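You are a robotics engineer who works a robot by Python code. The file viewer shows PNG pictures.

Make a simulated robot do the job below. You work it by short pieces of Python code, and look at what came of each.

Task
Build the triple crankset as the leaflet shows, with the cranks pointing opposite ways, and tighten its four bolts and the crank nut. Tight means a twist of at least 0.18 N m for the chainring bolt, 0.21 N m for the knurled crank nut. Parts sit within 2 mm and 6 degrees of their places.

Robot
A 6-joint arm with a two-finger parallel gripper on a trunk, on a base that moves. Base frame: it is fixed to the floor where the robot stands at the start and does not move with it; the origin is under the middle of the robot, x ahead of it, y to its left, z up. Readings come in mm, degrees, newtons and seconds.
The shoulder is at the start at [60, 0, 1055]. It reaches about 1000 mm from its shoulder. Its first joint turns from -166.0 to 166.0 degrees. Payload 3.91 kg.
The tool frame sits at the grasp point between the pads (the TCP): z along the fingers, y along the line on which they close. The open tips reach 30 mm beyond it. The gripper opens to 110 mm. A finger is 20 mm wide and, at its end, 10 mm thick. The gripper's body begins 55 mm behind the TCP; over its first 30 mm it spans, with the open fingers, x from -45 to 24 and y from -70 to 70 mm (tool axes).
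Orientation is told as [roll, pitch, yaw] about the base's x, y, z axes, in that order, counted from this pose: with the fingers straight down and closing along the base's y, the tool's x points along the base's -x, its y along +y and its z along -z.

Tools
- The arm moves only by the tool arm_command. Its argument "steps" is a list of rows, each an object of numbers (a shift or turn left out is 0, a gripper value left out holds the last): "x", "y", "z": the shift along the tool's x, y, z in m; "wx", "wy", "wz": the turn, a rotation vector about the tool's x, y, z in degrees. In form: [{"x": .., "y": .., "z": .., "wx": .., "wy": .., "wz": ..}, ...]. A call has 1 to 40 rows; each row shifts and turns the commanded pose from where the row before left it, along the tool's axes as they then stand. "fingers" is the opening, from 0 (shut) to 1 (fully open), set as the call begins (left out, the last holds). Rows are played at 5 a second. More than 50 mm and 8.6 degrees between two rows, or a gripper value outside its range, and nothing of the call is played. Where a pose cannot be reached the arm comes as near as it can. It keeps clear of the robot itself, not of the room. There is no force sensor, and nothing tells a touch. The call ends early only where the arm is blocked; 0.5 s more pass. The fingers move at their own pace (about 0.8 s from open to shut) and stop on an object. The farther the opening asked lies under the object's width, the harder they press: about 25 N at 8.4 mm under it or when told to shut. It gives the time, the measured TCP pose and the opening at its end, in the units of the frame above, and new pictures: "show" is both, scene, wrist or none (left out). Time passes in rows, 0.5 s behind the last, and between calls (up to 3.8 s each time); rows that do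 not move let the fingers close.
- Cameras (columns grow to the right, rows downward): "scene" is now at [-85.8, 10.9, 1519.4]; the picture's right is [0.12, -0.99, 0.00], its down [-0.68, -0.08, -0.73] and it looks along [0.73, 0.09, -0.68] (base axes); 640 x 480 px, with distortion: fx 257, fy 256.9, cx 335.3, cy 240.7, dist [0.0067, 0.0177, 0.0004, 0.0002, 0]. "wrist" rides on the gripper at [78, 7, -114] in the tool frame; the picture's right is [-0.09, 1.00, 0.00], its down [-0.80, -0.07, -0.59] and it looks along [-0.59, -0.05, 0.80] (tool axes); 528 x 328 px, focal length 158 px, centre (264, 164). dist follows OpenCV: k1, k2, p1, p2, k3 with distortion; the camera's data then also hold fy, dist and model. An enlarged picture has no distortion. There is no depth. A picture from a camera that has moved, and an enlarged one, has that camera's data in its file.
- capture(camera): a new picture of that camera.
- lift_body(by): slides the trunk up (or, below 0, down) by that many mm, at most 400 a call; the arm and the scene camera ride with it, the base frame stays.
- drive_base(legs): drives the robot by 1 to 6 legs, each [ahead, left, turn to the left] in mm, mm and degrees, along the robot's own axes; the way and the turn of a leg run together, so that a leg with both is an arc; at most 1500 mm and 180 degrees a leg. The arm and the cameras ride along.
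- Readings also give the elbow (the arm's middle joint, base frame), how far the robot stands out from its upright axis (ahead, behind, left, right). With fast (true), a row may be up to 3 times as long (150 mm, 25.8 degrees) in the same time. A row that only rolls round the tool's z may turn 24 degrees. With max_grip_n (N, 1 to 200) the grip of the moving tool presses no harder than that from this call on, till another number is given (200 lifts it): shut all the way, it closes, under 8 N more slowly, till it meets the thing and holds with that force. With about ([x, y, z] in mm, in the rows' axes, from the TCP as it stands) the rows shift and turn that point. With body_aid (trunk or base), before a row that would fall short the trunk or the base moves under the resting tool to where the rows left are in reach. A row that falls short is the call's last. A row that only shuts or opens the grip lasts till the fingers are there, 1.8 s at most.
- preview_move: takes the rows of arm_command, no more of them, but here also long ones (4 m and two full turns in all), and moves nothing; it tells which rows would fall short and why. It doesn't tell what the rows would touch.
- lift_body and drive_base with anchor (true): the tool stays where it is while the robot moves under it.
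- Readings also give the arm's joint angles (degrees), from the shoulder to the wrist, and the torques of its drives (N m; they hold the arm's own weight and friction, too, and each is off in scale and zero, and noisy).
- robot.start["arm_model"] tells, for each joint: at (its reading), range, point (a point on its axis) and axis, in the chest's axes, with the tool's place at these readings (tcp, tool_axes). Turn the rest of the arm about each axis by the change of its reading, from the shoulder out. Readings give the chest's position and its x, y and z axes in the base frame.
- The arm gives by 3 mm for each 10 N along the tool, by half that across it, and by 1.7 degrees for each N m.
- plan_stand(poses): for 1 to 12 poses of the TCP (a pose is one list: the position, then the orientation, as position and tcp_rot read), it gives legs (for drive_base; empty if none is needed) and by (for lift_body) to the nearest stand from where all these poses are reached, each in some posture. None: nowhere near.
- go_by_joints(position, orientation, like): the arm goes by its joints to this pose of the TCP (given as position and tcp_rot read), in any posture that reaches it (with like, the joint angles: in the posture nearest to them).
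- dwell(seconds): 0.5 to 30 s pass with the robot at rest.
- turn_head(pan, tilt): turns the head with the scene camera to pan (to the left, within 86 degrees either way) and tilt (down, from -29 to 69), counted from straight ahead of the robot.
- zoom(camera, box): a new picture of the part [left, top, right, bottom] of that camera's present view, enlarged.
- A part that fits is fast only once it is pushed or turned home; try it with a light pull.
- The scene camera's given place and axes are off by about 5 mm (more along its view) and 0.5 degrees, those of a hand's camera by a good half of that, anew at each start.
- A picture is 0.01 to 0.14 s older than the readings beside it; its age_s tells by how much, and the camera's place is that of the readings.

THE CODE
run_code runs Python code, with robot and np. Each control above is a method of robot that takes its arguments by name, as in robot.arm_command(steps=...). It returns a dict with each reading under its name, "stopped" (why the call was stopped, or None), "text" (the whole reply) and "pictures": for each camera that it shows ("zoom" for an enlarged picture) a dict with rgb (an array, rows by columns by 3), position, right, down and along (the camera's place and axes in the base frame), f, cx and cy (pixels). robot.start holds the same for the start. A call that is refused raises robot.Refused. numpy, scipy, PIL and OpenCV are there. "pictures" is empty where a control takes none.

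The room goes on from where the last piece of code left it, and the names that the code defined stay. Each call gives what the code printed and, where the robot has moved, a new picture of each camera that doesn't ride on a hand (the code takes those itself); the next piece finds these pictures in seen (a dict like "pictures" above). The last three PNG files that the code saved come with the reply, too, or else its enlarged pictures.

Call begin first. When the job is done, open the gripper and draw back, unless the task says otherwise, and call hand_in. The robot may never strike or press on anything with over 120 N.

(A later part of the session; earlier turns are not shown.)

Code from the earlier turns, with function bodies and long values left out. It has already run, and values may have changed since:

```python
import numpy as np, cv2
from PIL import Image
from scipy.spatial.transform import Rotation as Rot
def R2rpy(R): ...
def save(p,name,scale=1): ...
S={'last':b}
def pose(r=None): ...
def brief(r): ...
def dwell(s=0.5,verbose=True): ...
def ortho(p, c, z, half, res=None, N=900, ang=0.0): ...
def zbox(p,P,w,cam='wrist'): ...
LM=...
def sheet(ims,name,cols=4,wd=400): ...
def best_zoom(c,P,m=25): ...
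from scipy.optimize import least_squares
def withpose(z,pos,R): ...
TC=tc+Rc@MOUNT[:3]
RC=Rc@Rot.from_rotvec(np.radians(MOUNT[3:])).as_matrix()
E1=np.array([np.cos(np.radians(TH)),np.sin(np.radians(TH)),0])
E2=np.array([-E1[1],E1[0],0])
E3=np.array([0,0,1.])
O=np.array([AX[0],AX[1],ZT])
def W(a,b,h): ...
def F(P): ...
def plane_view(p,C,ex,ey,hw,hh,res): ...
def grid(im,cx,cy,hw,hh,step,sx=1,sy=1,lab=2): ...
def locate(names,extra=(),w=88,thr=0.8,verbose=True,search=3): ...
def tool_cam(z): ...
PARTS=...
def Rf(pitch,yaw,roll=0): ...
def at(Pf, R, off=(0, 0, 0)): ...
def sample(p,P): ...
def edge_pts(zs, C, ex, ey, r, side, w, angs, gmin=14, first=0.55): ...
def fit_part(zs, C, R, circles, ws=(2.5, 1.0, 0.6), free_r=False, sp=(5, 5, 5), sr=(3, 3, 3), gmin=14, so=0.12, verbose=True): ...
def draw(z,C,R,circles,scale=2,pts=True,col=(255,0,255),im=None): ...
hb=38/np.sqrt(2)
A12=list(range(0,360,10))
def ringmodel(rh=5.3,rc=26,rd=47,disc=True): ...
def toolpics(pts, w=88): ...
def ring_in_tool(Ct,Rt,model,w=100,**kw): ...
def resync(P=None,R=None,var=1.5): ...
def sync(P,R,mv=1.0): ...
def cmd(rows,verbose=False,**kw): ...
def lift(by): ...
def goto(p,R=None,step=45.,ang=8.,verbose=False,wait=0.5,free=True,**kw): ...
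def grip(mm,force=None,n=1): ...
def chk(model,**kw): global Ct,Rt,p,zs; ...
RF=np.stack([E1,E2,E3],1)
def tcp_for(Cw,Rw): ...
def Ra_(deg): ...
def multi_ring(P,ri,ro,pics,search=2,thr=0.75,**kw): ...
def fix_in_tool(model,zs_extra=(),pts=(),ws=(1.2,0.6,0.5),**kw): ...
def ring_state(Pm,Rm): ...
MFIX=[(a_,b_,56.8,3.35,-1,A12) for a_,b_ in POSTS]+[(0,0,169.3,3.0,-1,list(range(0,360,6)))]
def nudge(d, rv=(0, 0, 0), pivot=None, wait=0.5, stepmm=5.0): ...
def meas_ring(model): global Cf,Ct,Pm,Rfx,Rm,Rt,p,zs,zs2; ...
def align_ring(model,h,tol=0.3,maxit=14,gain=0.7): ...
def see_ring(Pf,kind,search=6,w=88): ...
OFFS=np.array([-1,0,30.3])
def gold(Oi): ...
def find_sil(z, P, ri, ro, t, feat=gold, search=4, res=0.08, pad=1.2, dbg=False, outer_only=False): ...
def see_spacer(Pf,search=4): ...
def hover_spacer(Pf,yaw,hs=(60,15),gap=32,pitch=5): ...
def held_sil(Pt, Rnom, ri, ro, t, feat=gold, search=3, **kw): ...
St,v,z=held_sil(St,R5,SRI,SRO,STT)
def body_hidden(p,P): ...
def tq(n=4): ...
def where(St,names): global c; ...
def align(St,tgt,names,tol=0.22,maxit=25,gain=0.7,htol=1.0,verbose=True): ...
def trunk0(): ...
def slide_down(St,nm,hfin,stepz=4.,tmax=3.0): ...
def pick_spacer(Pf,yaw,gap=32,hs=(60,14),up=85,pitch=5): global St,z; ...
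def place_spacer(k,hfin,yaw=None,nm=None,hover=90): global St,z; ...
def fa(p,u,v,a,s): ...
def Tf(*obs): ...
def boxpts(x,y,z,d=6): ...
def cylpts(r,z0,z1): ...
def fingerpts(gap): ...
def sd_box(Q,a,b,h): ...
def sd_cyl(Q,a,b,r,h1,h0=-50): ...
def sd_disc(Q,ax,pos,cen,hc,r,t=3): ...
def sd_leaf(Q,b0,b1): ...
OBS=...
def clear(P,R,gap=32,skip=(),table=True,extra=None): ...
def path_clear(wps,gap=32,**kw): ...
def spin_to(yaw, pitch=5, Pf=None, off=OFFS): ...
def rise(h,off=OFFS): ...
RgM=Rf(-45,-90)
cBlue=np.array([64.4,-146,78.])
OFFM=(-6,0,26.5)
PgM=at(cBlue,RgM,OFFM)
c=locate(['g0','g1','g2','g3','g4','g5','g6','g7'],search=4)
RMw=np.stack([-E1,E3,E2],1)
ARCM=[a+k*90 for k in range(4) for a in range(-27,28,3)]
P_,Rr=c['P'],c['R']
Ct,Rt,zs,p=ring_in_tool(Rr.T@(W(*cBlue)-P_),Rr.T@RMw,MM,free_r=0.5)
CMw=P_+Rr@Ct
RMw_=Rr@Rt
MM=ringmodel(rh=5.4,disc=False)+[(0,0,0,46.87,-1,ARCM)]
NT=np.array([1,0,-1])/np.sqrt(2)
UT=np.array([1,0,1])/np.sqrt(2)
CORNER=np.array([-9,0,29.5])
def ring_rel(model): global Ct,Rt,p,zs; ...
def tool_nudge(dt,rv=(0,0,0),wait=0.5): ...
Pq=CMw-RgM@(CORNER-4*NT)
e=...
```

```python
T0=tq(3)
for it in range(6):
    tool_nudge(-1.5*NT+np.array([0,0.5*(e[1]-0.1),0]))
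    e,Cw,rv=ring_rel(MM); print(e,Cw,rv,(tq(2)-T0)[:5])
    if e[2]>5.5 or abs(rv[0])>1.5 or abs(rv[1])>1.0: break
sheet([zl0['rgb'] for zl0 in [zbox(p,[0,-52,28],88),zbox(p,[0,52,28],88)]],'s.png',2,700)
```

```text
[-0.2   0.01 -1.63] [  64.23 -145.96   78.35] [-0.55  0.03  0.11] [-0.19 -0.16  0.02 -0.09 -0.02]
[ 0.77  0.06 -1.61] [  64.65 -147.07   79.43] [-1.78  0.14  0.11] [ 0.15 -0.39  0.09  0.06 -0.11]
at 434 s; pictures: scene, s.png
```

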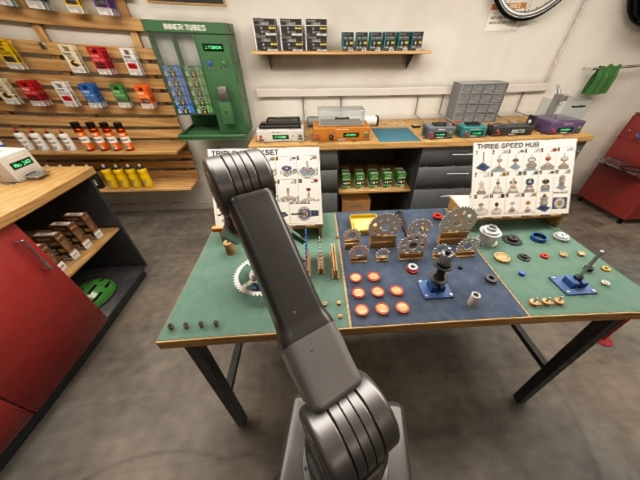

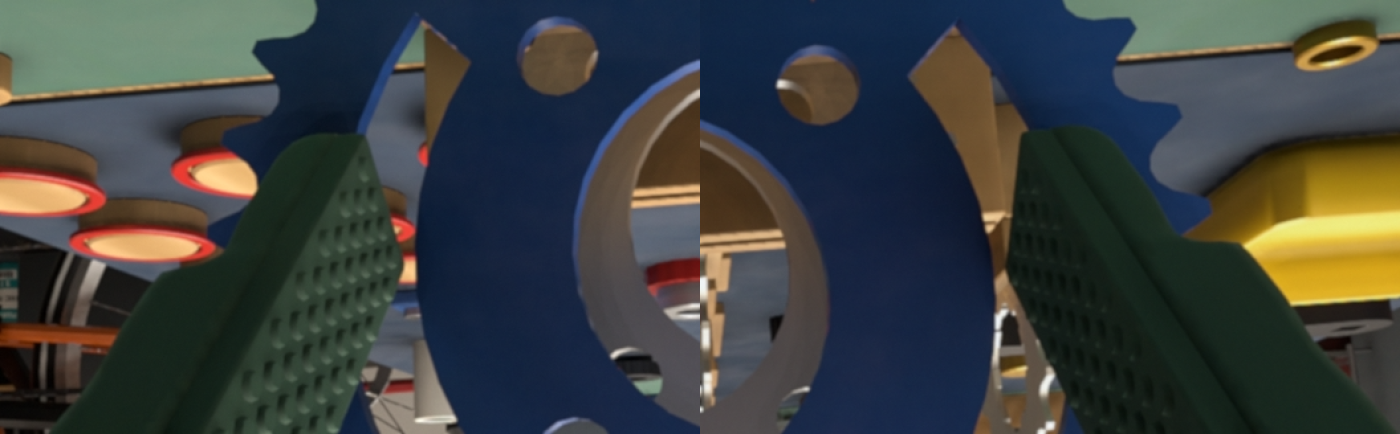

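```python
def peck(gap,yoff=0.1,tries=1):
    global e,Cw,rv
    tool_nudge(3.0*NT); grip(99); g=grip(gap)
    for k in range(tries):
        for it in range(12):
            e,Cw,rv=ring_rel(MM)
            if abs(e[1]-yoff)<0.25 and abs(e[0])<1.5 and -3.5<e[2]<-1.9: break
            tool_nudge(0.6*(e[0]*UT+np.array([0,e[1]-yoff,0])+(e[2]+2.6)*NT))
        T0=tq(2); e0=e.copy()
        tool_nudge((e[2]+1.6-1.6)*NT)
        e,Cw,rv=ring_rel(MM); print(gap,g,'before',e0,'after',e,rv,(tq(2)-T0)[:5])
        if e[2]>-0.9: return True
        if k<tries-1: tool_nudge(2.8*NT)
    return False
for g_ in (94.1,93.8,94.9):
    if peck(g_,tries=2): break
sheet([zl0['rgb'] for zl0 in [zbox(p,[0,-52,28],88),zbox(p,[0,52,28],88)]],'s.png',2,500)
```

```text
94.1 94.0 before [-1.24 -0.11 -2.52] after [-0.25  0.1  -1.22] [-1.74  0.01  0.15] [ 1.6  -0.37 -0.01  0.26 -0.35]
94.1 94.0 before [ 0.71  0.25 -3.23] after [ 0.75  0.45 -2.26] [-1.47 -0.07  0.12] [-0.02  0.06 -0.03 -0.17 -0.02]
93.8 94.0 before [ 0.16  0.24 -3.18] after [ 0.23  0.29 -1.93] [-1.82 -0.05  0.06] [ 2.2  -0.4   0.07  0.31 -0.23]
93.8 94.0 before [ 0.47  0.23 -2.66] after [-0.24  0.12 -1.01] [-1.82 -0.05 -0.02] [ 1.61 -0.42  0.01  0.83 -0.24]
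94.9 94.4 before [-0.17  0.32 -2.64] after [-0.13  0.53 -1.76] [-1.62 -0.02  0.43] [ 0.02  0.24 -0.11  0.19 -0.02]
94.9 94.4 before [ 0.47  0.35 -2.68] after [ 0.34  0.47 -1.45] [-1.76  0.12  0.41] [ 1.1   1.74 -0.16  0.77  0.22]
at 470 s; pictures: scene, s.png
```

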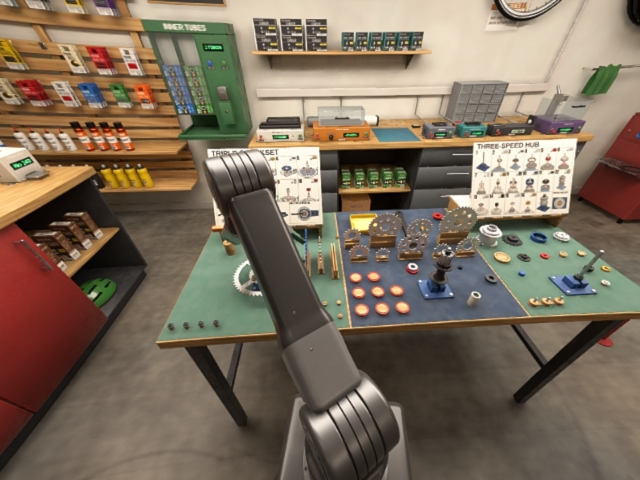

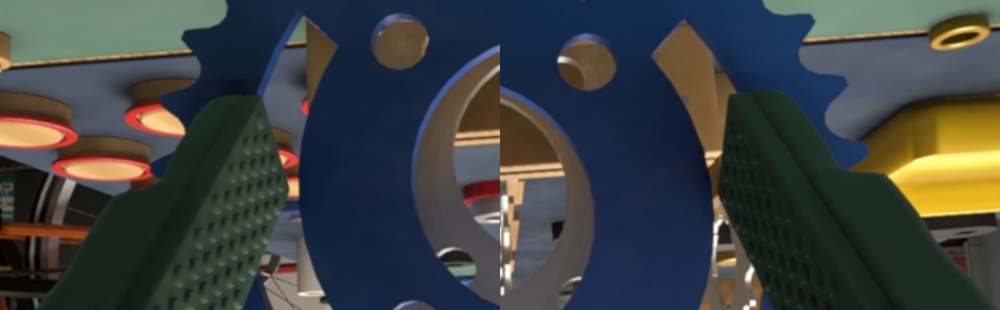

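```python
for g_ in (93.2,92.6):
    if peck(g_,tries=2): break
sheet([zl0['rgb'] for zl0 in [zbox(p,[0,-52,28],88),zbox(p,[0,52,28],88)]],'s.png',2,500)
```

```text
93.2 92.7 before [ 0.46  0.32 -3.23] after [ 0.51  0.48 -2.21] [-1.77  0.02  0.21] [ 3.36 -0.17  0.08  0.99 -0.4 ]
93.2 92.7 before [ 0.57 -0.08 -2.7 ] after [ 0.25 -0.02 -2.2 ] [-1.87  0.09  0.2 ] [ 2.8  -0.52 -0.16  0.89 -0.39]
92.6 92.7 before [-0.4  -0.02 -3.05] after [-0.39  0.13 -2.2 ] [-1.78 -0.03  0.29] [ 3.23 -0.23  0.01  1.08 -0.39]
92.6 92.7 before [-0.19  0.01 -2.5 ] after [-0.19 -0.25 -2.25] [-1.85 -0.11  0.3 ] [ 2.59 -0.55  0.14  0.01 -0.53]
at 495 s; pictures: scene, s.png
```

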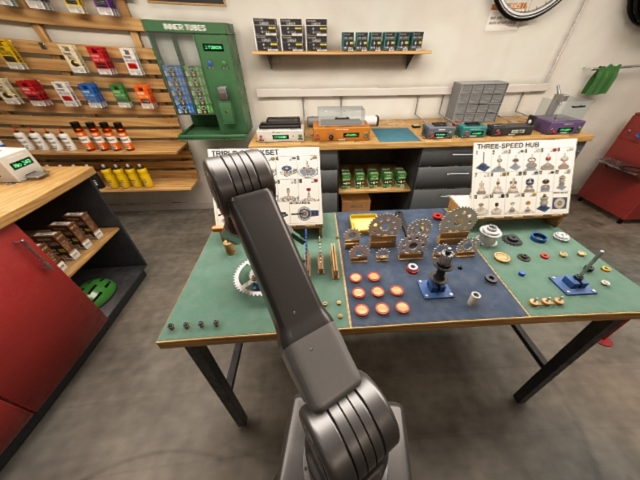

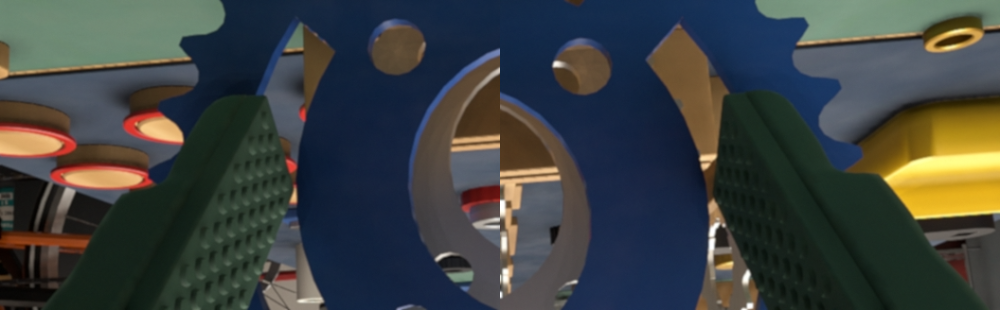

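```python
for k in range(3):
    peck(94.0,yoff=0.05,tries=1)
    if e[2]>-1.6: break
print('closing soft',grip(0,3)); T0=np.array([0,0,0,0,0,0,0.])
e,Cw,rv=ring_rel(MM); print(e,rv,tq(2)[:5])
for it in range(3):
    tool_nudge(-0.8*NT); e,Cw,rv=ring_rel(MM); print(e,rv,tq(2)[:5],S['last']['finger_gap'])
sheet([zl0['rgb'] for zl0 in [zbox(p,[0,-52,28],88),zbox(p,[0,52,28],88)]],'s.png',2,500)
```

```text
94.0 93.8 before [ 0.36 -0.06 -2.86] after [ 0.39  0.09 -2.21] [-1.71 -0.09  0.31] [ 2.86 -0.39 -0.15  0.8  -0.36]
94.0 93.8 before [ 0.87 -0.03 -2.66] after [ 0.85  0.17 -1.9 ] [-1.81 -0.08  0.11] [ 2.17 -0.3   0.13  0.51 -0.27]
94.0 93.3 before [ 0.02  0.24 -1.9 ] after [ 0.13  0.14 -2.18] [-1.33 -0.02  0.12] [ 0.12  0.17  0.06 -0.29 -0.18]
closing soft 41.9
[ 0.19 -0.82 -1.82] [-1.48 -0.25  1.37] [ -0.09 -24.41   0.68  -6.92  -1.23]
[ 0.01 -0.86 -1.71] [-1.54  0.09  1.4 ] [ -0.21 -24.27   0.64  -6.6   -1.21] 0.0
[-0.9  -0.79 -0.56] [-1.47  0.21  1.33] [ -0.37 -24.41   0.66  -6.83  -1.21] 0.0
[-0.9  -0.79 -0.59] [-1.47  0.19  1.32] [ -0.26 -24.39   0.78  -6.72  -1.21] 0.0
at 526 s; pictures: scene, s.png
```

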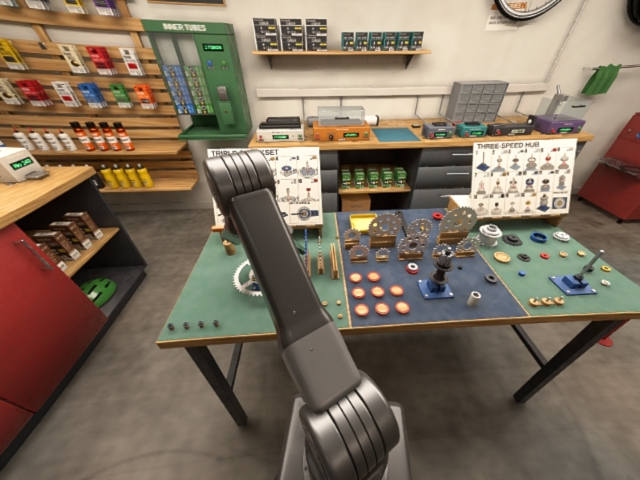

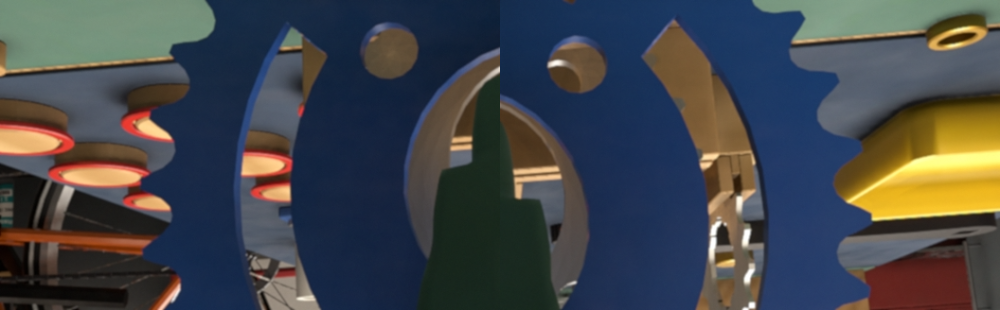

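```python
tool_nudge(14*NT); resync(); print(grip(110,200))
e,Cw,rv=ring_rel(MM); print(e,Cw,rv)
P_,Rr=pose(); CMw=P_+Rr@Ct; RMw_=Rr@Rt
Rg2=RMw_@np.stack([[0,1,0],-UT,NT],1).T if Rt[1,0]>0 else RMw_@np.stack([[0,-1,0],-UT,NT],1).T
print(Rt,R2rpy(Rg2))
Pq=CMw-Rg2@(CORNER-12*NT+53*UT); print(clear(Pq,Rg2,110,skip=('blue',)),clear(Pq-Rg2@NT*16,Rg2,110,skip=('blue',)))
goto(Pq,Rg2,step=15)
e,Cw,rv=ring_rel(MM); print(e,Cw,rv,S['fit']['n'])
zw=tool_cam(zbox(p,Ct-30*UT,200))
Image.fromarray(grid(plane_view(zw,Ct+Rt[:,1]*35,Rt[:,0],Rt[:,1],80,45,0.125),0,35,80,45,5)).save('z1.png')
```

```text
110.2
[ -0.68   0.21 -14.12] [  65.33 -145.99   79.99] [-1.63 -0.08  1.41]
[[-0.02 -0.73  0.69]
 [-1.    0.02 -0.  ]
 [-0.01 -0.69 -0.73]] [ -1.94 -43.35 -79.5 ]
(38.6, 'body', 'spindle') (45.6, 'cam', 'spindle')
[ 53.89  -0.95 -10.3 ] [  63.53 -146.47   79.09] [-1.62 -0.    1.45] 297
at 531 s; pictures: scene, z1.png
```

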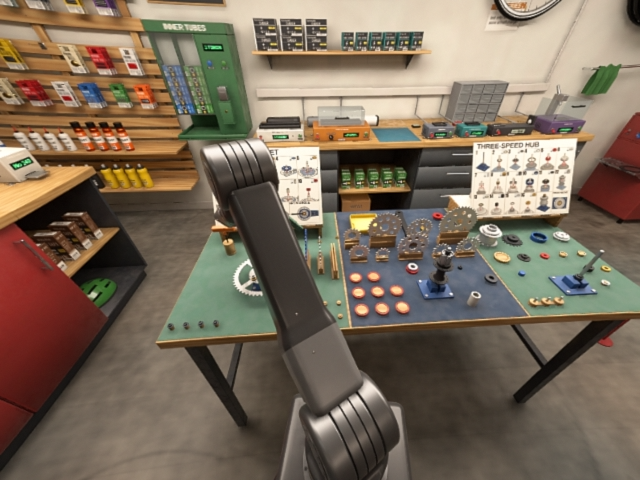

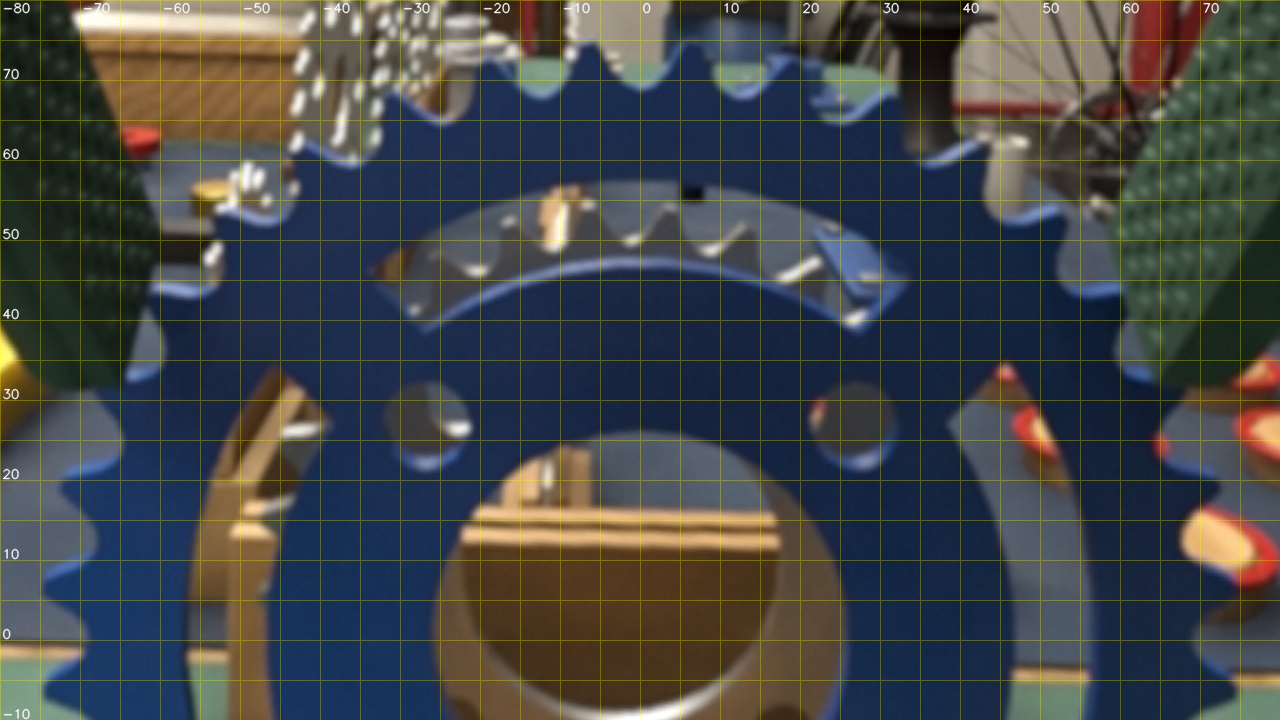

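```python
def rel_to(tgt,tol,maxit=10,gain=0.6):
    global e,Cw,rv
    for it in range(maxit):
        e,Cw,rv=ring_rel(MM); d=e-np.array(tgt)
        if np.all(np.abs(d)<tol): print('ok',e,rv); return True
        g=1.0 if np.abs(d).max()>2.5 else gain
        tool_nudge(g*(d[0]*UT+np.array([0,d[1],0])+d[2]*NT))
    print('not ok',e,rv); return False
rel_to([52.3,0.1,-4],[1,0.5,1])
rel_to([52.3,0.1,0.5],[1,0.7,1])
rel_to([52.3,0.1,4.2],[0.7,0.5,0.6])
print(tq(2))
sheet([zl0['rgb'] for zl0 in [zbox(p,[0,-52,28],88),zbox(p,[0,52,28],88)]],'s.png',2,600)
```

```text
ok [52.58  0.39 -4.05] [-1.68  0.07  1.49]
ok [52.67  0.03  0.31] [-1.95 -0.02  1.43]
not ok [53.59  0.21  2.31] [-2.36 -0.11  1.48]
[ 18.82 -12.7    0.61   2.71  -0.61   2.27  -0.07]
at 546 s; pictures: scene, s.png
```

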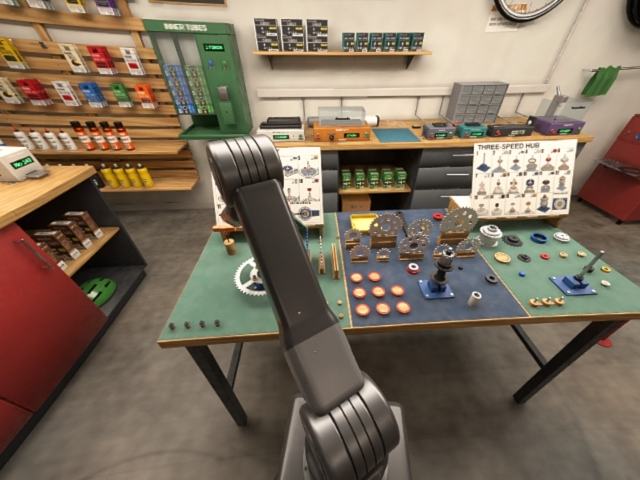

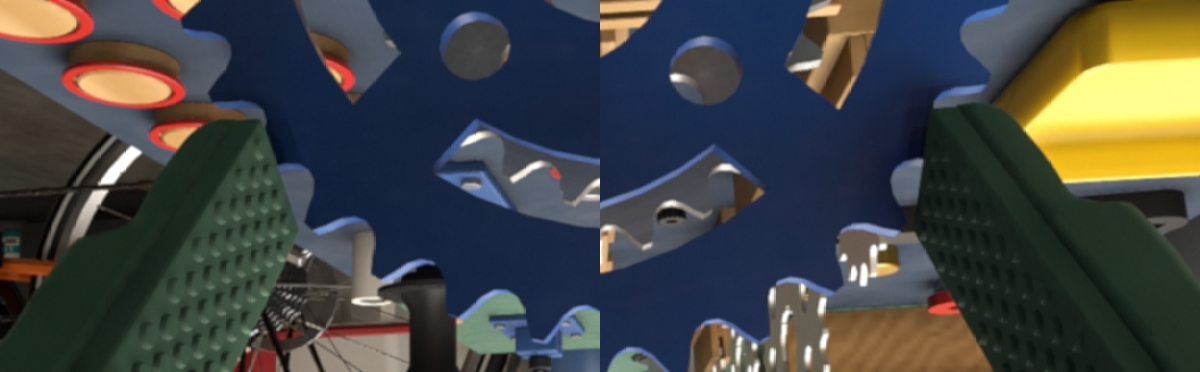

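```python
P_,Rr=pose(); print('wind-up in tool',Rr.T@(S['cmd'][0]-P_))
goto(P_+Rr@(15*NT-4*UT),step=6); print(tq(2)); resync()
e,Cw,rv=ring_rel(MM); print(e,Cw,rv)
save(p,'w.png',1.5)
```

```text
wind-up in tool [-4.73 -0.37 16.52]
[ -0.14 -23.94   0.74  -7.17  -1.33   0.43  -0.01]
[ 57.66  -0.17 -12.11] [  64.35 -147.58   80.19] [-1.74 -0.08  1.43]
at 548 s; pictures: scene, w.png
```

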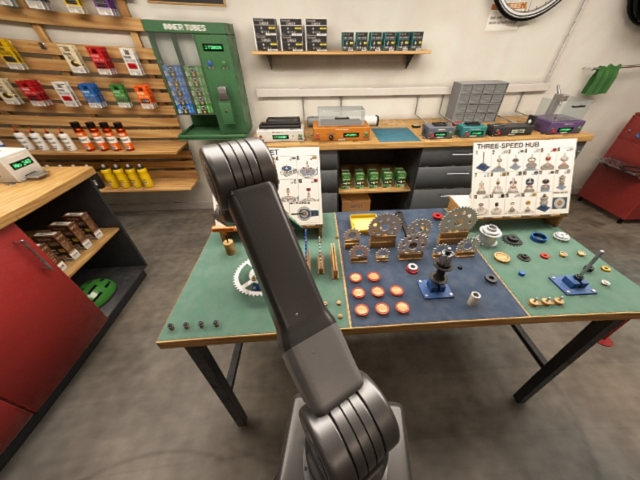

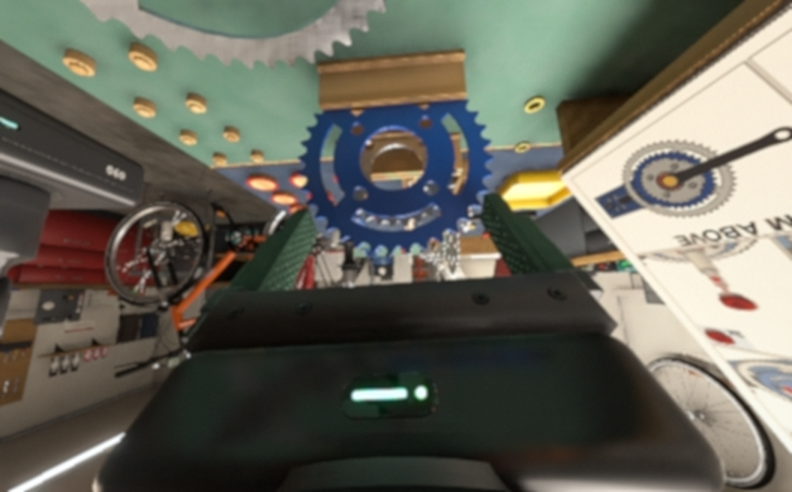

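```python
AM=robot.start['arm_model']
def jac():
    l=S['last']; q=np.array(l['joint angles']); Rch=np.array(l['chest axes']).T; pch=np.array(l['chest position'])
    Rr=np.eye(3); t=np.zeros(3); ax=[];pt=[]
    for i in range(7):
        a=np.array(AM['axis'][i],float); o=np.array(AM['point'][i],float)
        aw=Rr@a; ow=Rr@o+t; ax.append(Rch@aw); pt.append(pch+Rch@ow)
        if np.linalg.norm(a)>0.5:
            dR=Rot.from_rotvec(aw/np.linalg.norm(aw)*np.radians(q[i]-AM['at'][i])).as_matrix(); Rr=dR@Rr; t=dR@(t-ow)+ow
    P_,R_t=pose(); tip=P_+R_t@[0,0,28]
    return np.array([np.cross(a,(tip-o)/1000) for a,o in zip(ax,pt)])
def force(T0,n=2):
    # force on the fingertips (fixture axes, N) from the change of joint torques
    dT=tq(n)-T0; J=jac(); idx=[0,1,3,4,5]; w=np.array([1/.35,1/.35,1/.25,1/.15,1/.15])
    f=np.linalg.lstsq(J[idx]*w[:,None],-dT[idx]*w,rcond=None)[0]; return RF.T@f
def rel_to(tgt,tol,model,maxit=8,gain=0.6,fmax=5):
    global e,Cw,rv
    T0=tq(2)
    for it in range(maxit):
        e,Cw,rv=ring_rel(model); d=e-np.array(tgt); f=force(T0)
        if np.linalg.norm(f)>fmax: print('CONTACT',f,e); return False
        if np.all(np.abs(d)<tol): print('ok',e,rv,'f',f); return True
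        g=1.0 if np.abs(d).max()>2.5 else gain
        tool_nudge(g*(d[0]*UT+np.array([0,d[1],0])+d[2]*NT))
    print('not ok',e,rv,f); return False
P_,Rr=pose(); CMw=P_+Rr@Ct; RMw_=Rr@Rt
YB=np.array([0,-50.2,0])
Pq=CMw-Rg2@(CORNER-14*NT+YB); print(clear(Pq,Rg2,58,skip=('blue',)),clear(Pq-Rg2@NT*18,Rg2,58,skip=('blue',)))
goto(Pq,Rg2,step=15,fingers=57/110)
ok=rel_to([0,-50.2,-5],[1,0.8,1],MM) and rel_to([0,-50.2,2.3],[0.7,0.7,0.45],MM,maxit=12)
zw=tool_cam(zbox(p,[0,-15,28],160)); Image.fromarray(draw(zw,Ct,Rt,MM,pts=False)).save('z1.png')
```

```text
(29.1, 'cam', 'key') (33.5, 'fingers', 'rackM')
ok [ -0.52 -49.54  -4.37] [-1.52 -0.2   1.4 ] f [-0.26 -0.12  0.48]
ok [ -0.25 -50.44   2.08] [-1.52 -0.18  1.39] f [-0.16  0.19  0.41]
at 557 s; pictures: scene, z1.png
```

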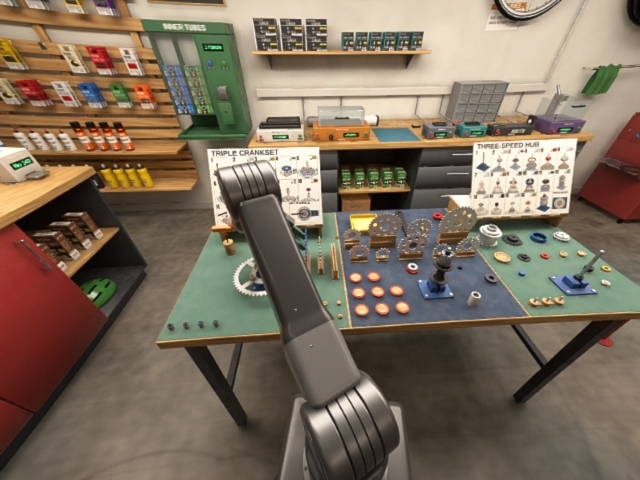

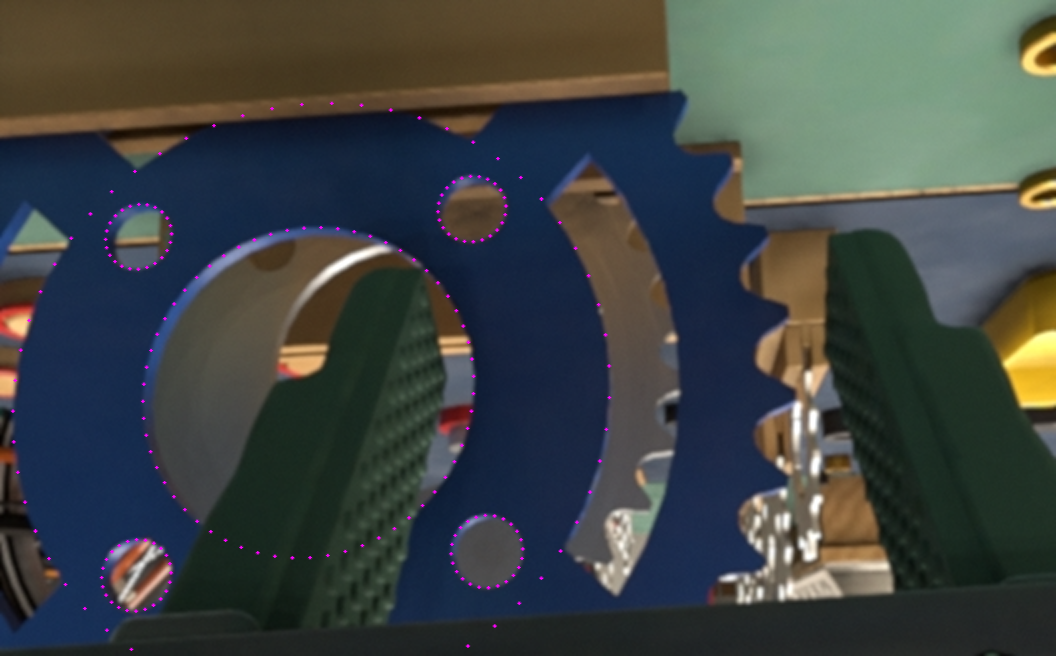

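```python
T0=tq(3); print(grip(0,10)); print(grip(0,200)); print(force(T0))
def chk(model,**kw):
    global Ct,Rt,zs,p
    Ct,Rt,zs,p=ring_in_tool(Ct,Rt,model,verbose=False,**kw); q=Ct-CORNER
    print('u,y,d',np.array([q@UT,q[1],q@NT]),'tilt %.2f'%np.degrees(np.arctan2(Rt[0,2],-Rt[2,2])),'side %.2f'%np.degrees(np.arcsin(Rt[1,2])),'spin %.2f'%np.degrees(np.arctan2(Rt[1,1],abs(Rt[1,0]))),'n',S['fit']['n'],'gap',S['last']['finger_gap'])
chk(MM); lift(3); chk(MM); print(force(T0)); lift(8); chk(MM); dwell(3,False); chk(MM); print(force(T0,4))
zw=tool_cam(zbox(p,[0,-15,28],160)); Image.fromarray(draw(zw,Ct,Rt,MM,pts=False,scale=1.5)).save('z1.png')
```

```text
47.5
47.0
[ 0.2   0.45 -0.65]
u,y,d [ -0.1  -49.77   2.32] tilt 44.92 side -0.06 spin 0.29 n 253 gap 47.0
u,y,d [ -0.1  -49.76   2.36] tilt 44.78 side -0.12 spin 0.27 n 257 gap 47.0
[ 0.18  0.13 -1.12]
u,y,d [ -0.07 -49.76   2.33] tilt 44.88 side -0.06 spin 0.26 n 255 gap 47.0
u,y,d [ -0.06 -49.77   2.34] tilt 44.97 side -0.07 spin 0.27 n 253 gap 47.0
[ 0.28 -0.93 -1.11]
at 566 s; pictures: scene, z1.png
```

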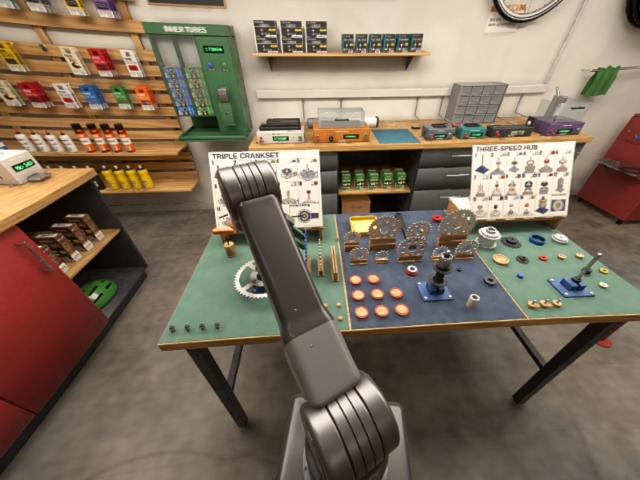

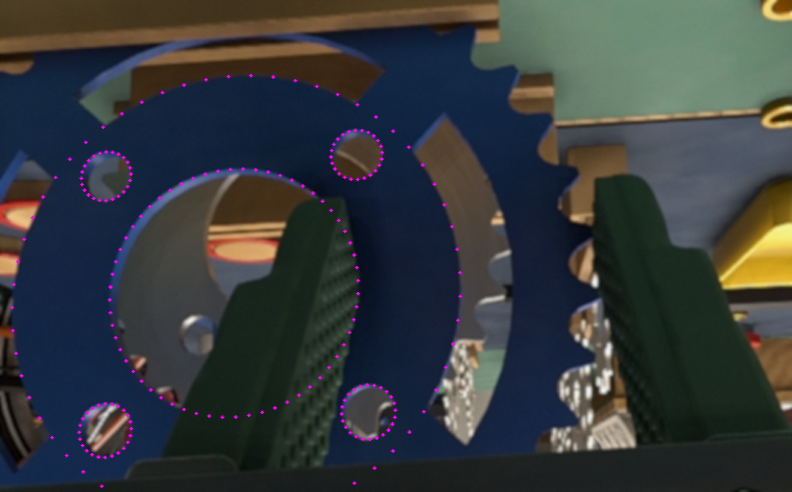

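```python
lift(30); chk(MM)
P_,Rr=pose(); goto(S['cmd'][0]+[0,0,40],step=10)
goto(*tcp_for(W(55,-140,235),RMw),step=15); chk(MM); trunk0()
for an in (30,60,90):
    goto(*tcp_for(W(40,-125,215),Ra_(an)@RMw),step=15,ang=4); chk(MM)
RFM=Ra_(90)@RMw
print(brief(S['last']), path_clear([tcp_for(W(0,0,200),RFM),tcp_for(W(0,0,63),RFM)],gap=47,skip=('blue','hub')))
goto(*tcp_for(W(0,0,200),RFM),step=15); chk(MM); save(p,'w.png',2)
```

```text
u,y,d [ -0.06 -49.76   2.33] tilt 45.05 side 0.01 spin 0.29 n 257 gap 47.0
u,y,d [ -0.06 -49.76   2.34] tilt 45.08 side 0.00 spin 0.28 n 249 gap 47.0
u,y,d [ -0.07 -49.73   2.34] tilt 45.06 side -0.03 spin 0.27 n 246 gap 47.0
u,y,d [ -0.08 -49.66   2.28] tilt 45.05 side 0.22 spin 0.36 n 241 gap 47.0
u,y,d [ -0.08 -49.75   2.02] tilt 44.83 side 0.46 spin 0.40 n 239 gap 47.0
t=579.3 p=[626.3, 176.5, 1088.2] rpy=[0.1, 45.2, -81.0] gap=47.0 q=[-7.7, 42.6, 0.0, 59.6, 45.6, 82.1, 80.3] stop=None (3.6, 'fingers', 'spindle')
u,y,d [ -0.11 -49.65   2.27] tilt 44.80 side 0.24 spin 0.27 n 233 gap 47.0
at 582 s; pictures: scene, w.png
```

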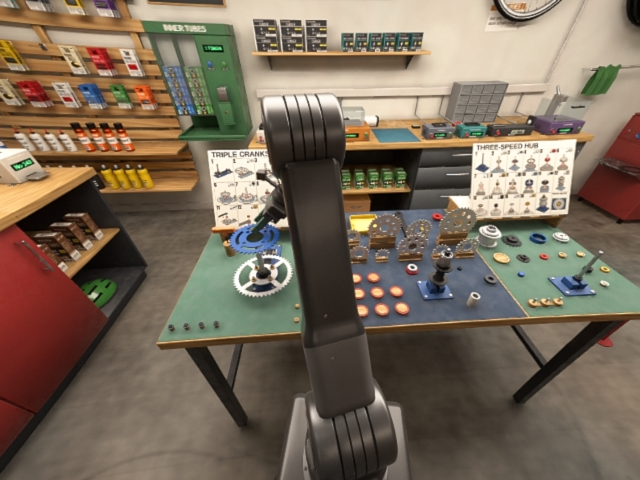

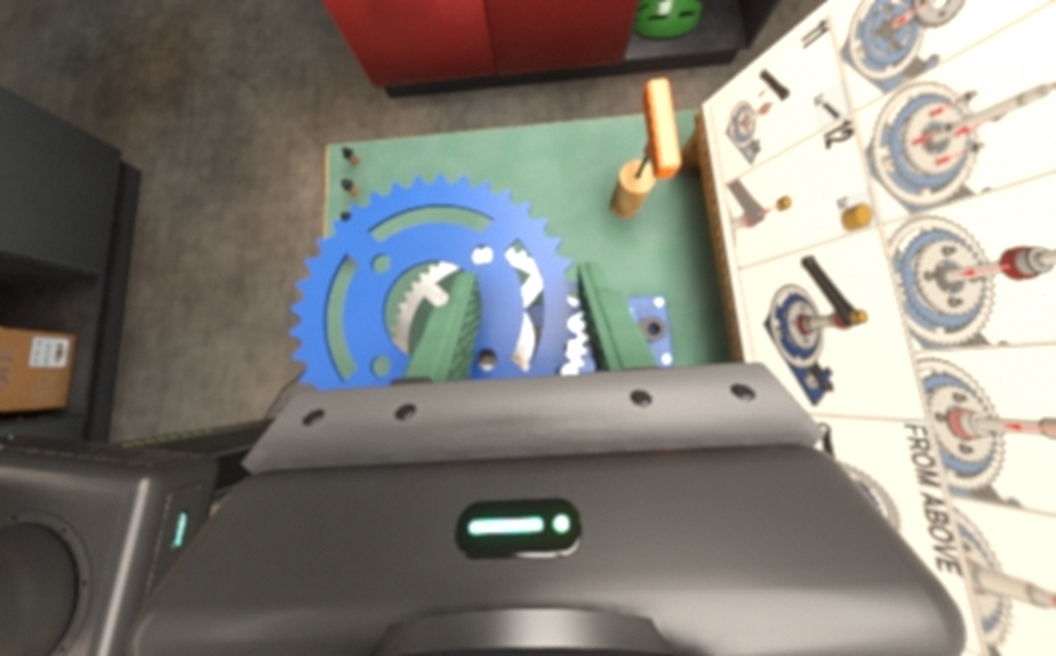

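```python
def ring_state(Pm,Rm):
    C=F(Pm+Rm@Ct); M=RF.T@Rm@Rt; k=np.round(np.degrees(np.arctan2(M[1,0],M[0,0]))/90)
    return C,np.degrees(Rot.from_matrix(M@Rot.from_euler('z',-90*k,degrees=True).as_matrix()).as_rotvec())
goto(*tcp_for(W(4,0,185),RFM),step=10)
c=locate(['top','e0'],search=4); print(F(c['P']+c['R']@Ct))
T0=tq(3)
for h in (150,110,72):
    goto(*tcp_for(W(4,0,h),RFM),step=12); print(h,force(T0))
goto(*tcp_for(W(0.5,0,68),RFM),step=3)
chk(MM)
c=locate(['top','e0'],search=4); print(ring_state(c['P'],c['R']))
Pm,Rm,Cf,Rfx,zs2=fix_in_tool(MFIX,zs,[LM['top']]); print(ring_state(Pm,Rm))
zw=tool_cam(zbox(p,Ct,130)); Image.fromarray(draw(zw,Cf,Rfx,MFIX,pts=False,scale=2.2)).save('z1.png'); save(p,'w.png',1.5)
```

```text
loc ['e0'] corr [-1.02 -0.38 -0.36 -0.02  0.04  0.  ] sd [0.43 0.35 0.71] maxres 0.2 TCP F [ 52.13 -15.1  210.53] rpy [  0.88  44.98 -80.57]
[  2.86  -0.37 185.04]
150 [ 1.2   0.82 -1.04]
110 [ 2.18  1.15 -1.74]
72 [ 2.69  1.63 -2.58]
u,y,d [ -0.1  -49.61   2.18] tilt 44.61 side 0.62 spin 0.33 n 181 gap 47.0
loc [] corr [0. 0. 0. 0. 0. 0.] sd [0.7 0.7 0.7] maxres -1.0 TCP F [ 50.35 -15.3   93.91] rpy [  0.19  44.91 -80.94]
(array([ 0.87, -0.68, 68.73]), array([0.31, 0.48, 0.03]))
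fit n 133 inl 115 rms 0.09 dx [ 1.16 -0.68  0.13 -0.22 -0.38 -0.05] sd [0.06 0.07 0.11 0.04 0.05 0.06] 
(array([ 0.47, -1.17, 68.28]), array([0.51, 0.85, 0.02]))
at 591 s; pictures: scene, z1.png, w.png
```

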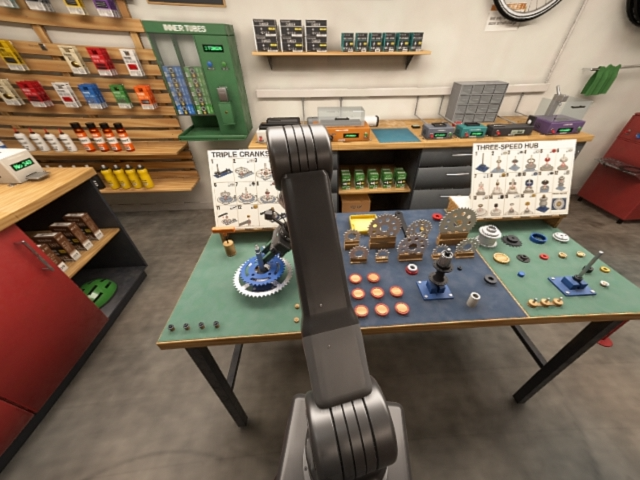

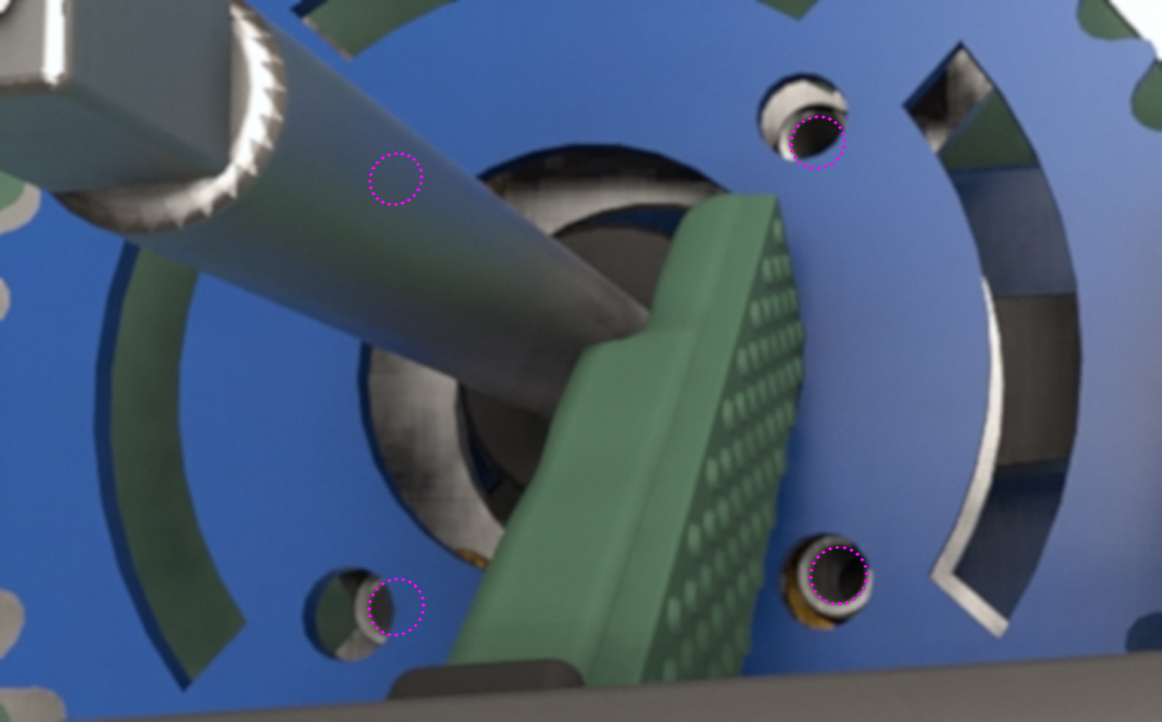

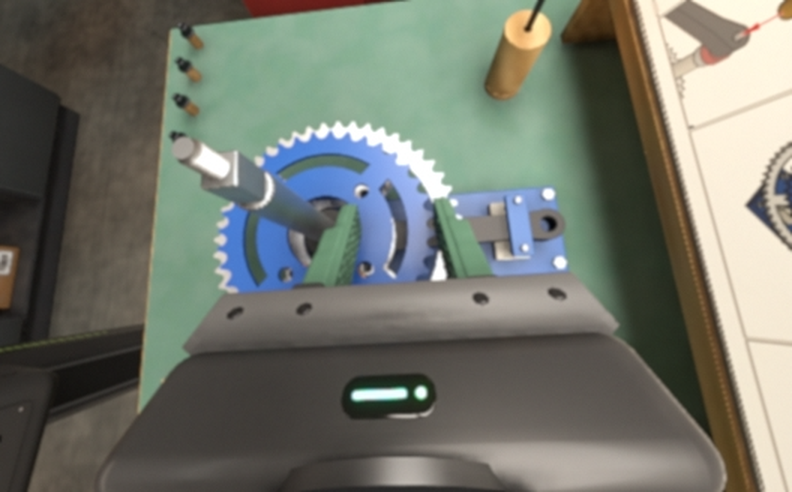

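```python
MF2=[(hb,hb,56.8,3.35,-1,A12),(hb,-hb,56.8,3.35,-1,A12),(0,0,169.3,3.0,-1,list(range(0,360,8))),(170,0,30.7,6.9,1,list(range(0,360,8)))]
def fix_edges(model,zs_extra=(),ws=(2.0,1.0,0.5),**kw):
    P_,Rr=pose(); C0=Rr.T@(O-P_); Ri=Rr.T@RF
    p,zs_=toolpics([C0+Ri@np.array(m[:3]) for m in model])
    C,R=fit_part(zs_+list(zs_extra),C0,Ri,model,ws=ws,sp=(.8,.8,.8),sr=(.05,.05,.05),gmin=10,**kw)
    Rm=RF@R.T; Pm=O-Rm@C
    return Pm,Rm,C,R,zs_
Pm,Rm,Cf,Rfx,zs2=fix_edges(MF2,free_r=0.3); print(ring_state(Pm,Rm))
ims=[]
for m_ in MF2:
    P=W(*m_[:3]); z=best_zoom(dict(zs=[withpose(q,Pm+Rm@TC,Rm@RC) for q in zs2]),P); hf=m_[3]*1.7
    im=ortho(z,P,P[2],hf,N=300); cv2.circle(im,(150,150),int(m_[3]/hf*150),(255,0,255),1,cv2.LINE_AA); ims.append(im)
sheet(ims,'s.png',4,300)
```

```text
fit n 146 inl 139 rms 0.07 dx [ 1.25  0.26 -0.25 -0.26 -0.5  -0.07] sd [0.04 0.07 0.17 0.06 0.07 0.02] r [3.34 3.57 3.03 6.91]
(array([ 0.66, -1.36, 68.65]), array([0.56, 0.97, 0.03]))
at 591 s; pictures: s.png
```

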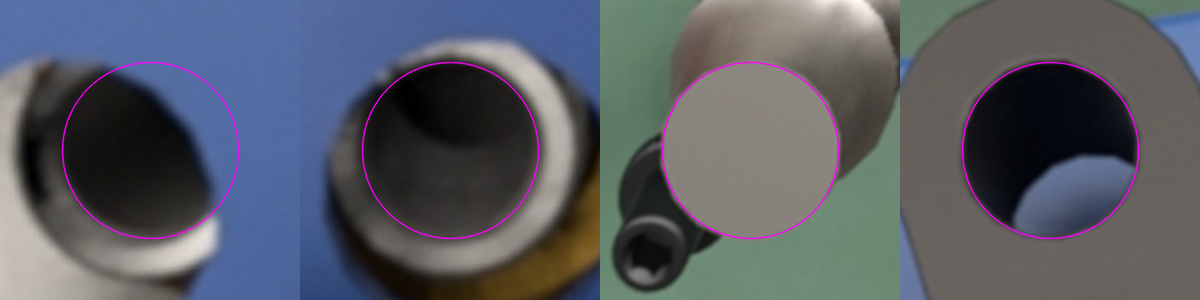

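```python
def fit_part(zs,C,R,circles,ws=(2.5,1.0,0.6),free_r=False,sp=(5,5,5),sr=(3,3,3),gmin=14,so=0.12,verbose=True,neff=None):
    C0=np.array(C,float); Ri=np.array(R); x=np.zeros(6+len(circles)); rad0=np.array([c[3] for c in circles],float)
    for w in ws:
        Rr=Ri@Rot.from_rotvec(np.radians(x[3:6])).as_matrix(); Cc=C0+Ri@x[:3]; Oo=[];Dd=[];K=[];pts=[]
        for k,cc in enumerate(circles):
            for z,P,a,g in edge_pts(zs,Cc+Rr@np.array(cc[:3]),Rr[:,0],Rr[:,1],rad0[k]+x[6+k],cc[4],w,np.array(cc[5],float),gmin):
                o=np.array(z['position']); Oo.append(o); Dd.append(P-o); K.append(k); pts.append(P)
        Oo=np.array(Oo);Dd=np.array(Dd);K=np.array(K); cen=np.array([c[:3] for c in circles],float)[K]
        wk=np.ones(len(K)) if neff is None else np.sqrt(np.minimum(1,neff/np.array([len(c[5]) for c in circles])))[K]
        def res(x):
            Rr=Ri@Rot.from_rotvec(np.radians(x[3:6])).as_matrix(); Cc=C0+Ri@x[:3]
            o=(Oo-Cc)@Rr-cen; d=Dd@Rr; q=o[:,:2]-d[:,:2]*(o[:,2]/d[:,2])[:,None]
            return np.linalg.norm(q,axis=1)-(rad0+x[6:])[K]
        def f(x):
            r=res(x)/max(so,w*0.2); r=np.sign(r)*np.sqrt(np.log1p(r*r))*wk
            return np.concatenate([r,x[:3]/np.array(sp),x[3:6]/np.array(sr),x[6:]/(free_r if free_r else 1e-3)])
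        s=least_squares(f,x); x=s.x
    e=res(x); inl=np.abs(e)<0.3
    Rr=Ri@Rot.from_rotvec(np.radians(x[3:6])).as_matrix(); Cc=C0+Ri@x[:3]
    sd=np.sqrt(np.diag(np.linalg.pinv(s.jac.T@s.jac)))
    if verbose: print('fit n',len(e),'inl',inl.sum(),'rms %.2f'%np.sqrt(np.mean(e[inl]**2)),'dx',x[:6],'sd',sd[:6],('r '+str(rad0+x[6:])) if free_r else '')
    S['fit']=dict(pts=np.array(pts),inl=inl,rad=rad0+x[6:],sd=sd,n=int(inl.sum()))
    return Cc,Rr
goto(*tcp_for(W(0,1,65.2),RFM),step=3,free=False); chk(MM)
MF2=[(hb,hb,56.8,3.4,-1,A12),(hb,-hb,56.8,3.5,-1,A12),(0,0,169.3,3.0,-1,list(range(0,360,8))),(170,0,30.7,6.9,1,list(range(0,360,8)))]
def patches(model,zs2,Pm,Rm,N=300):
    ims=[]
    for m_ in model:
        P=W(*m_[:3]); z=best_zoom(dict(zs=[withpose(q,Pm+Rm@TC,Rm@RC) for q in zs2]),P); hf=m_[3]*1.7
        if z is None: continue
        im=ortho(z,P,P[2],hf,N=N); cv2.circle(im,(N//2,N//2),int(m_[3]/hf*N/2),(255,0,255),1,cv2.LINE_AA); ims.append(im)
    sheet(ims,'s.png',4,N)
for mdl in (MF2[:3],MF2[:2]+MF2[3:],MF2):
    Pm,Rm,Cf,Rfx,zs2=fix_edges(mdl,neff=8); print(ring_state(Pm,Rm))
patches(MF2,zs2,Pm,Rm)
```

```text
u,y,d [ -0.16 -49.61   2.23] tilt 44.56 side 0.58 spin 0.35 n 181 gap 47.0
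fit n 104 inl 89 rms 0.07 dx [ 0.43  1.58  1.08 -0.   -0.02 -0.01] sd [0.08 0.09 0.12 0.04 0.05 0.05] 
(array([ 0.9 ,  0.26, 64.99]), array([-0.25, -0.05, -0.1 ]))
fit n 104 inl 97 rms 0.11 dx [ 0.57  1.52  1.69 -0.02 -0.01 -0.08] sd [0.06 0.08 0.19 0.05 0.05 0.03] 
(array([ 0.75,  0.3 , 64.39]), array([-0.23, -0.05, -0.03]))
fit n 148 inl 145 rms 0.14 dx [ 0.69  1.44  1.3  -0.   -0.04 -0.05] sd [0.06 0.1  0.12 0.04 0.04 0.03] 
(array([ 0.67,  0.4 , 64.78]), array([-0.25, -0.02, -0.05]))
at 592 s; pictures: scene, s.png
```

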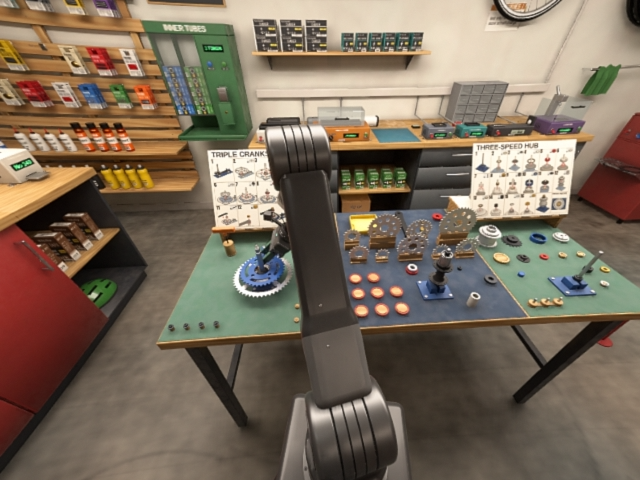

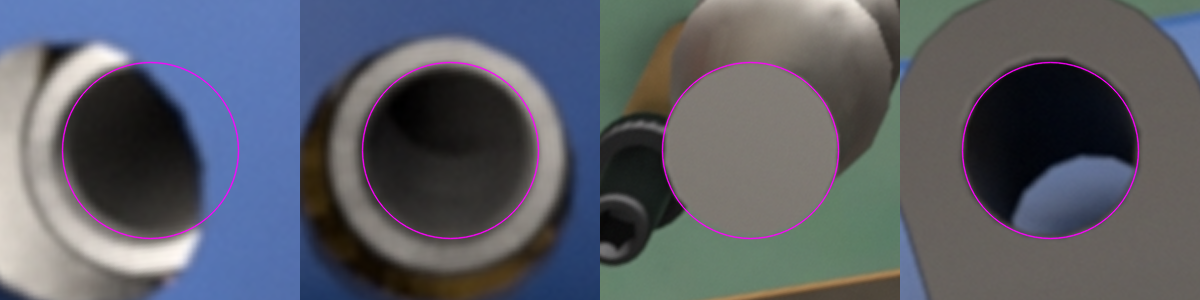

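```python
MF3=[(hb,hb,56.8,3.4,-1,list(range(50,230,6))),(hb,-hb,56.8,3.45,-1,A12),(hb,-hb,56.6,4.7,-1,A12),(0,0,169.3,3.0,-1,list(range(0,360,8)))]
def meas2(model,fm):
    global Pm,Rm,zs2,Cf,Rfx,Ct,Rt,zs,p
    Ct,Rt,zs,p=ring_in_tool(Ct,Rt,model,verbose=False,ws=(1.2,0.6))
    Pm,Rm,Cf,Rfx,zs2=fix_edges(fm[:2]+fm[3:],neff=8,verbose=False)
    Cf,Rfx=fit_part(zs2,Cf,Rfx,fm,ws=(0.45,),sp=(.5,.5,.5),sr=(.04,.04,.04),gmin=10,neff=8,verbose=False)
    Rm=RF@Rfx.T; Pm=O-Rm@Cf
    return ring_state(Pm,Rm)
def align_ring2(model,fm,h,tol=0.3,maxit=25,gain=0.6,htol=0.8):
    T0=tq(2); log=[]
    for it in range(maxit):
        C,rv=meas2(model,fm); bad=np.hypot(*C[:2])+abs(rv[2])*0.663; f=force(T0); log.append((round(bad,2),round(C[2],1)))
        if np.linalg.norm(f)>8: print('CONTACT',f,C); return False
        if bad<tol and abs(C[2]-h)<htol: print('aligned',C,rv,f,len(log)); return True
        rr=np.where(np.abs(rv)>[0.6,0.6,0.15],-0.5*rv,0)
        nudge([-gain*C[0],-gain*C[1],-0.5*(C[2]-h)],rr,W(*C))
    print(log); return False
ok=align_ring2(MM,MF3,63.9)
print(meas2(MM,MF3))
zw=tool_cam(zbox(p,Ct,130)); Image.fromarray(draw(zw,Cf,Rfx,MFIX,pts=False,scale=2)).save('z1.png')
```

```text
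aligned [-0.02  0.04 64.44] [-0.27 -0.15 -0.11] [0.22 0.01 0.16] 6
(array([ 0.02, -0.17, 64.2 ]), array([-0.35, -0.27, -0.23]))
at 599 s; pictures: scene, z1.png
```

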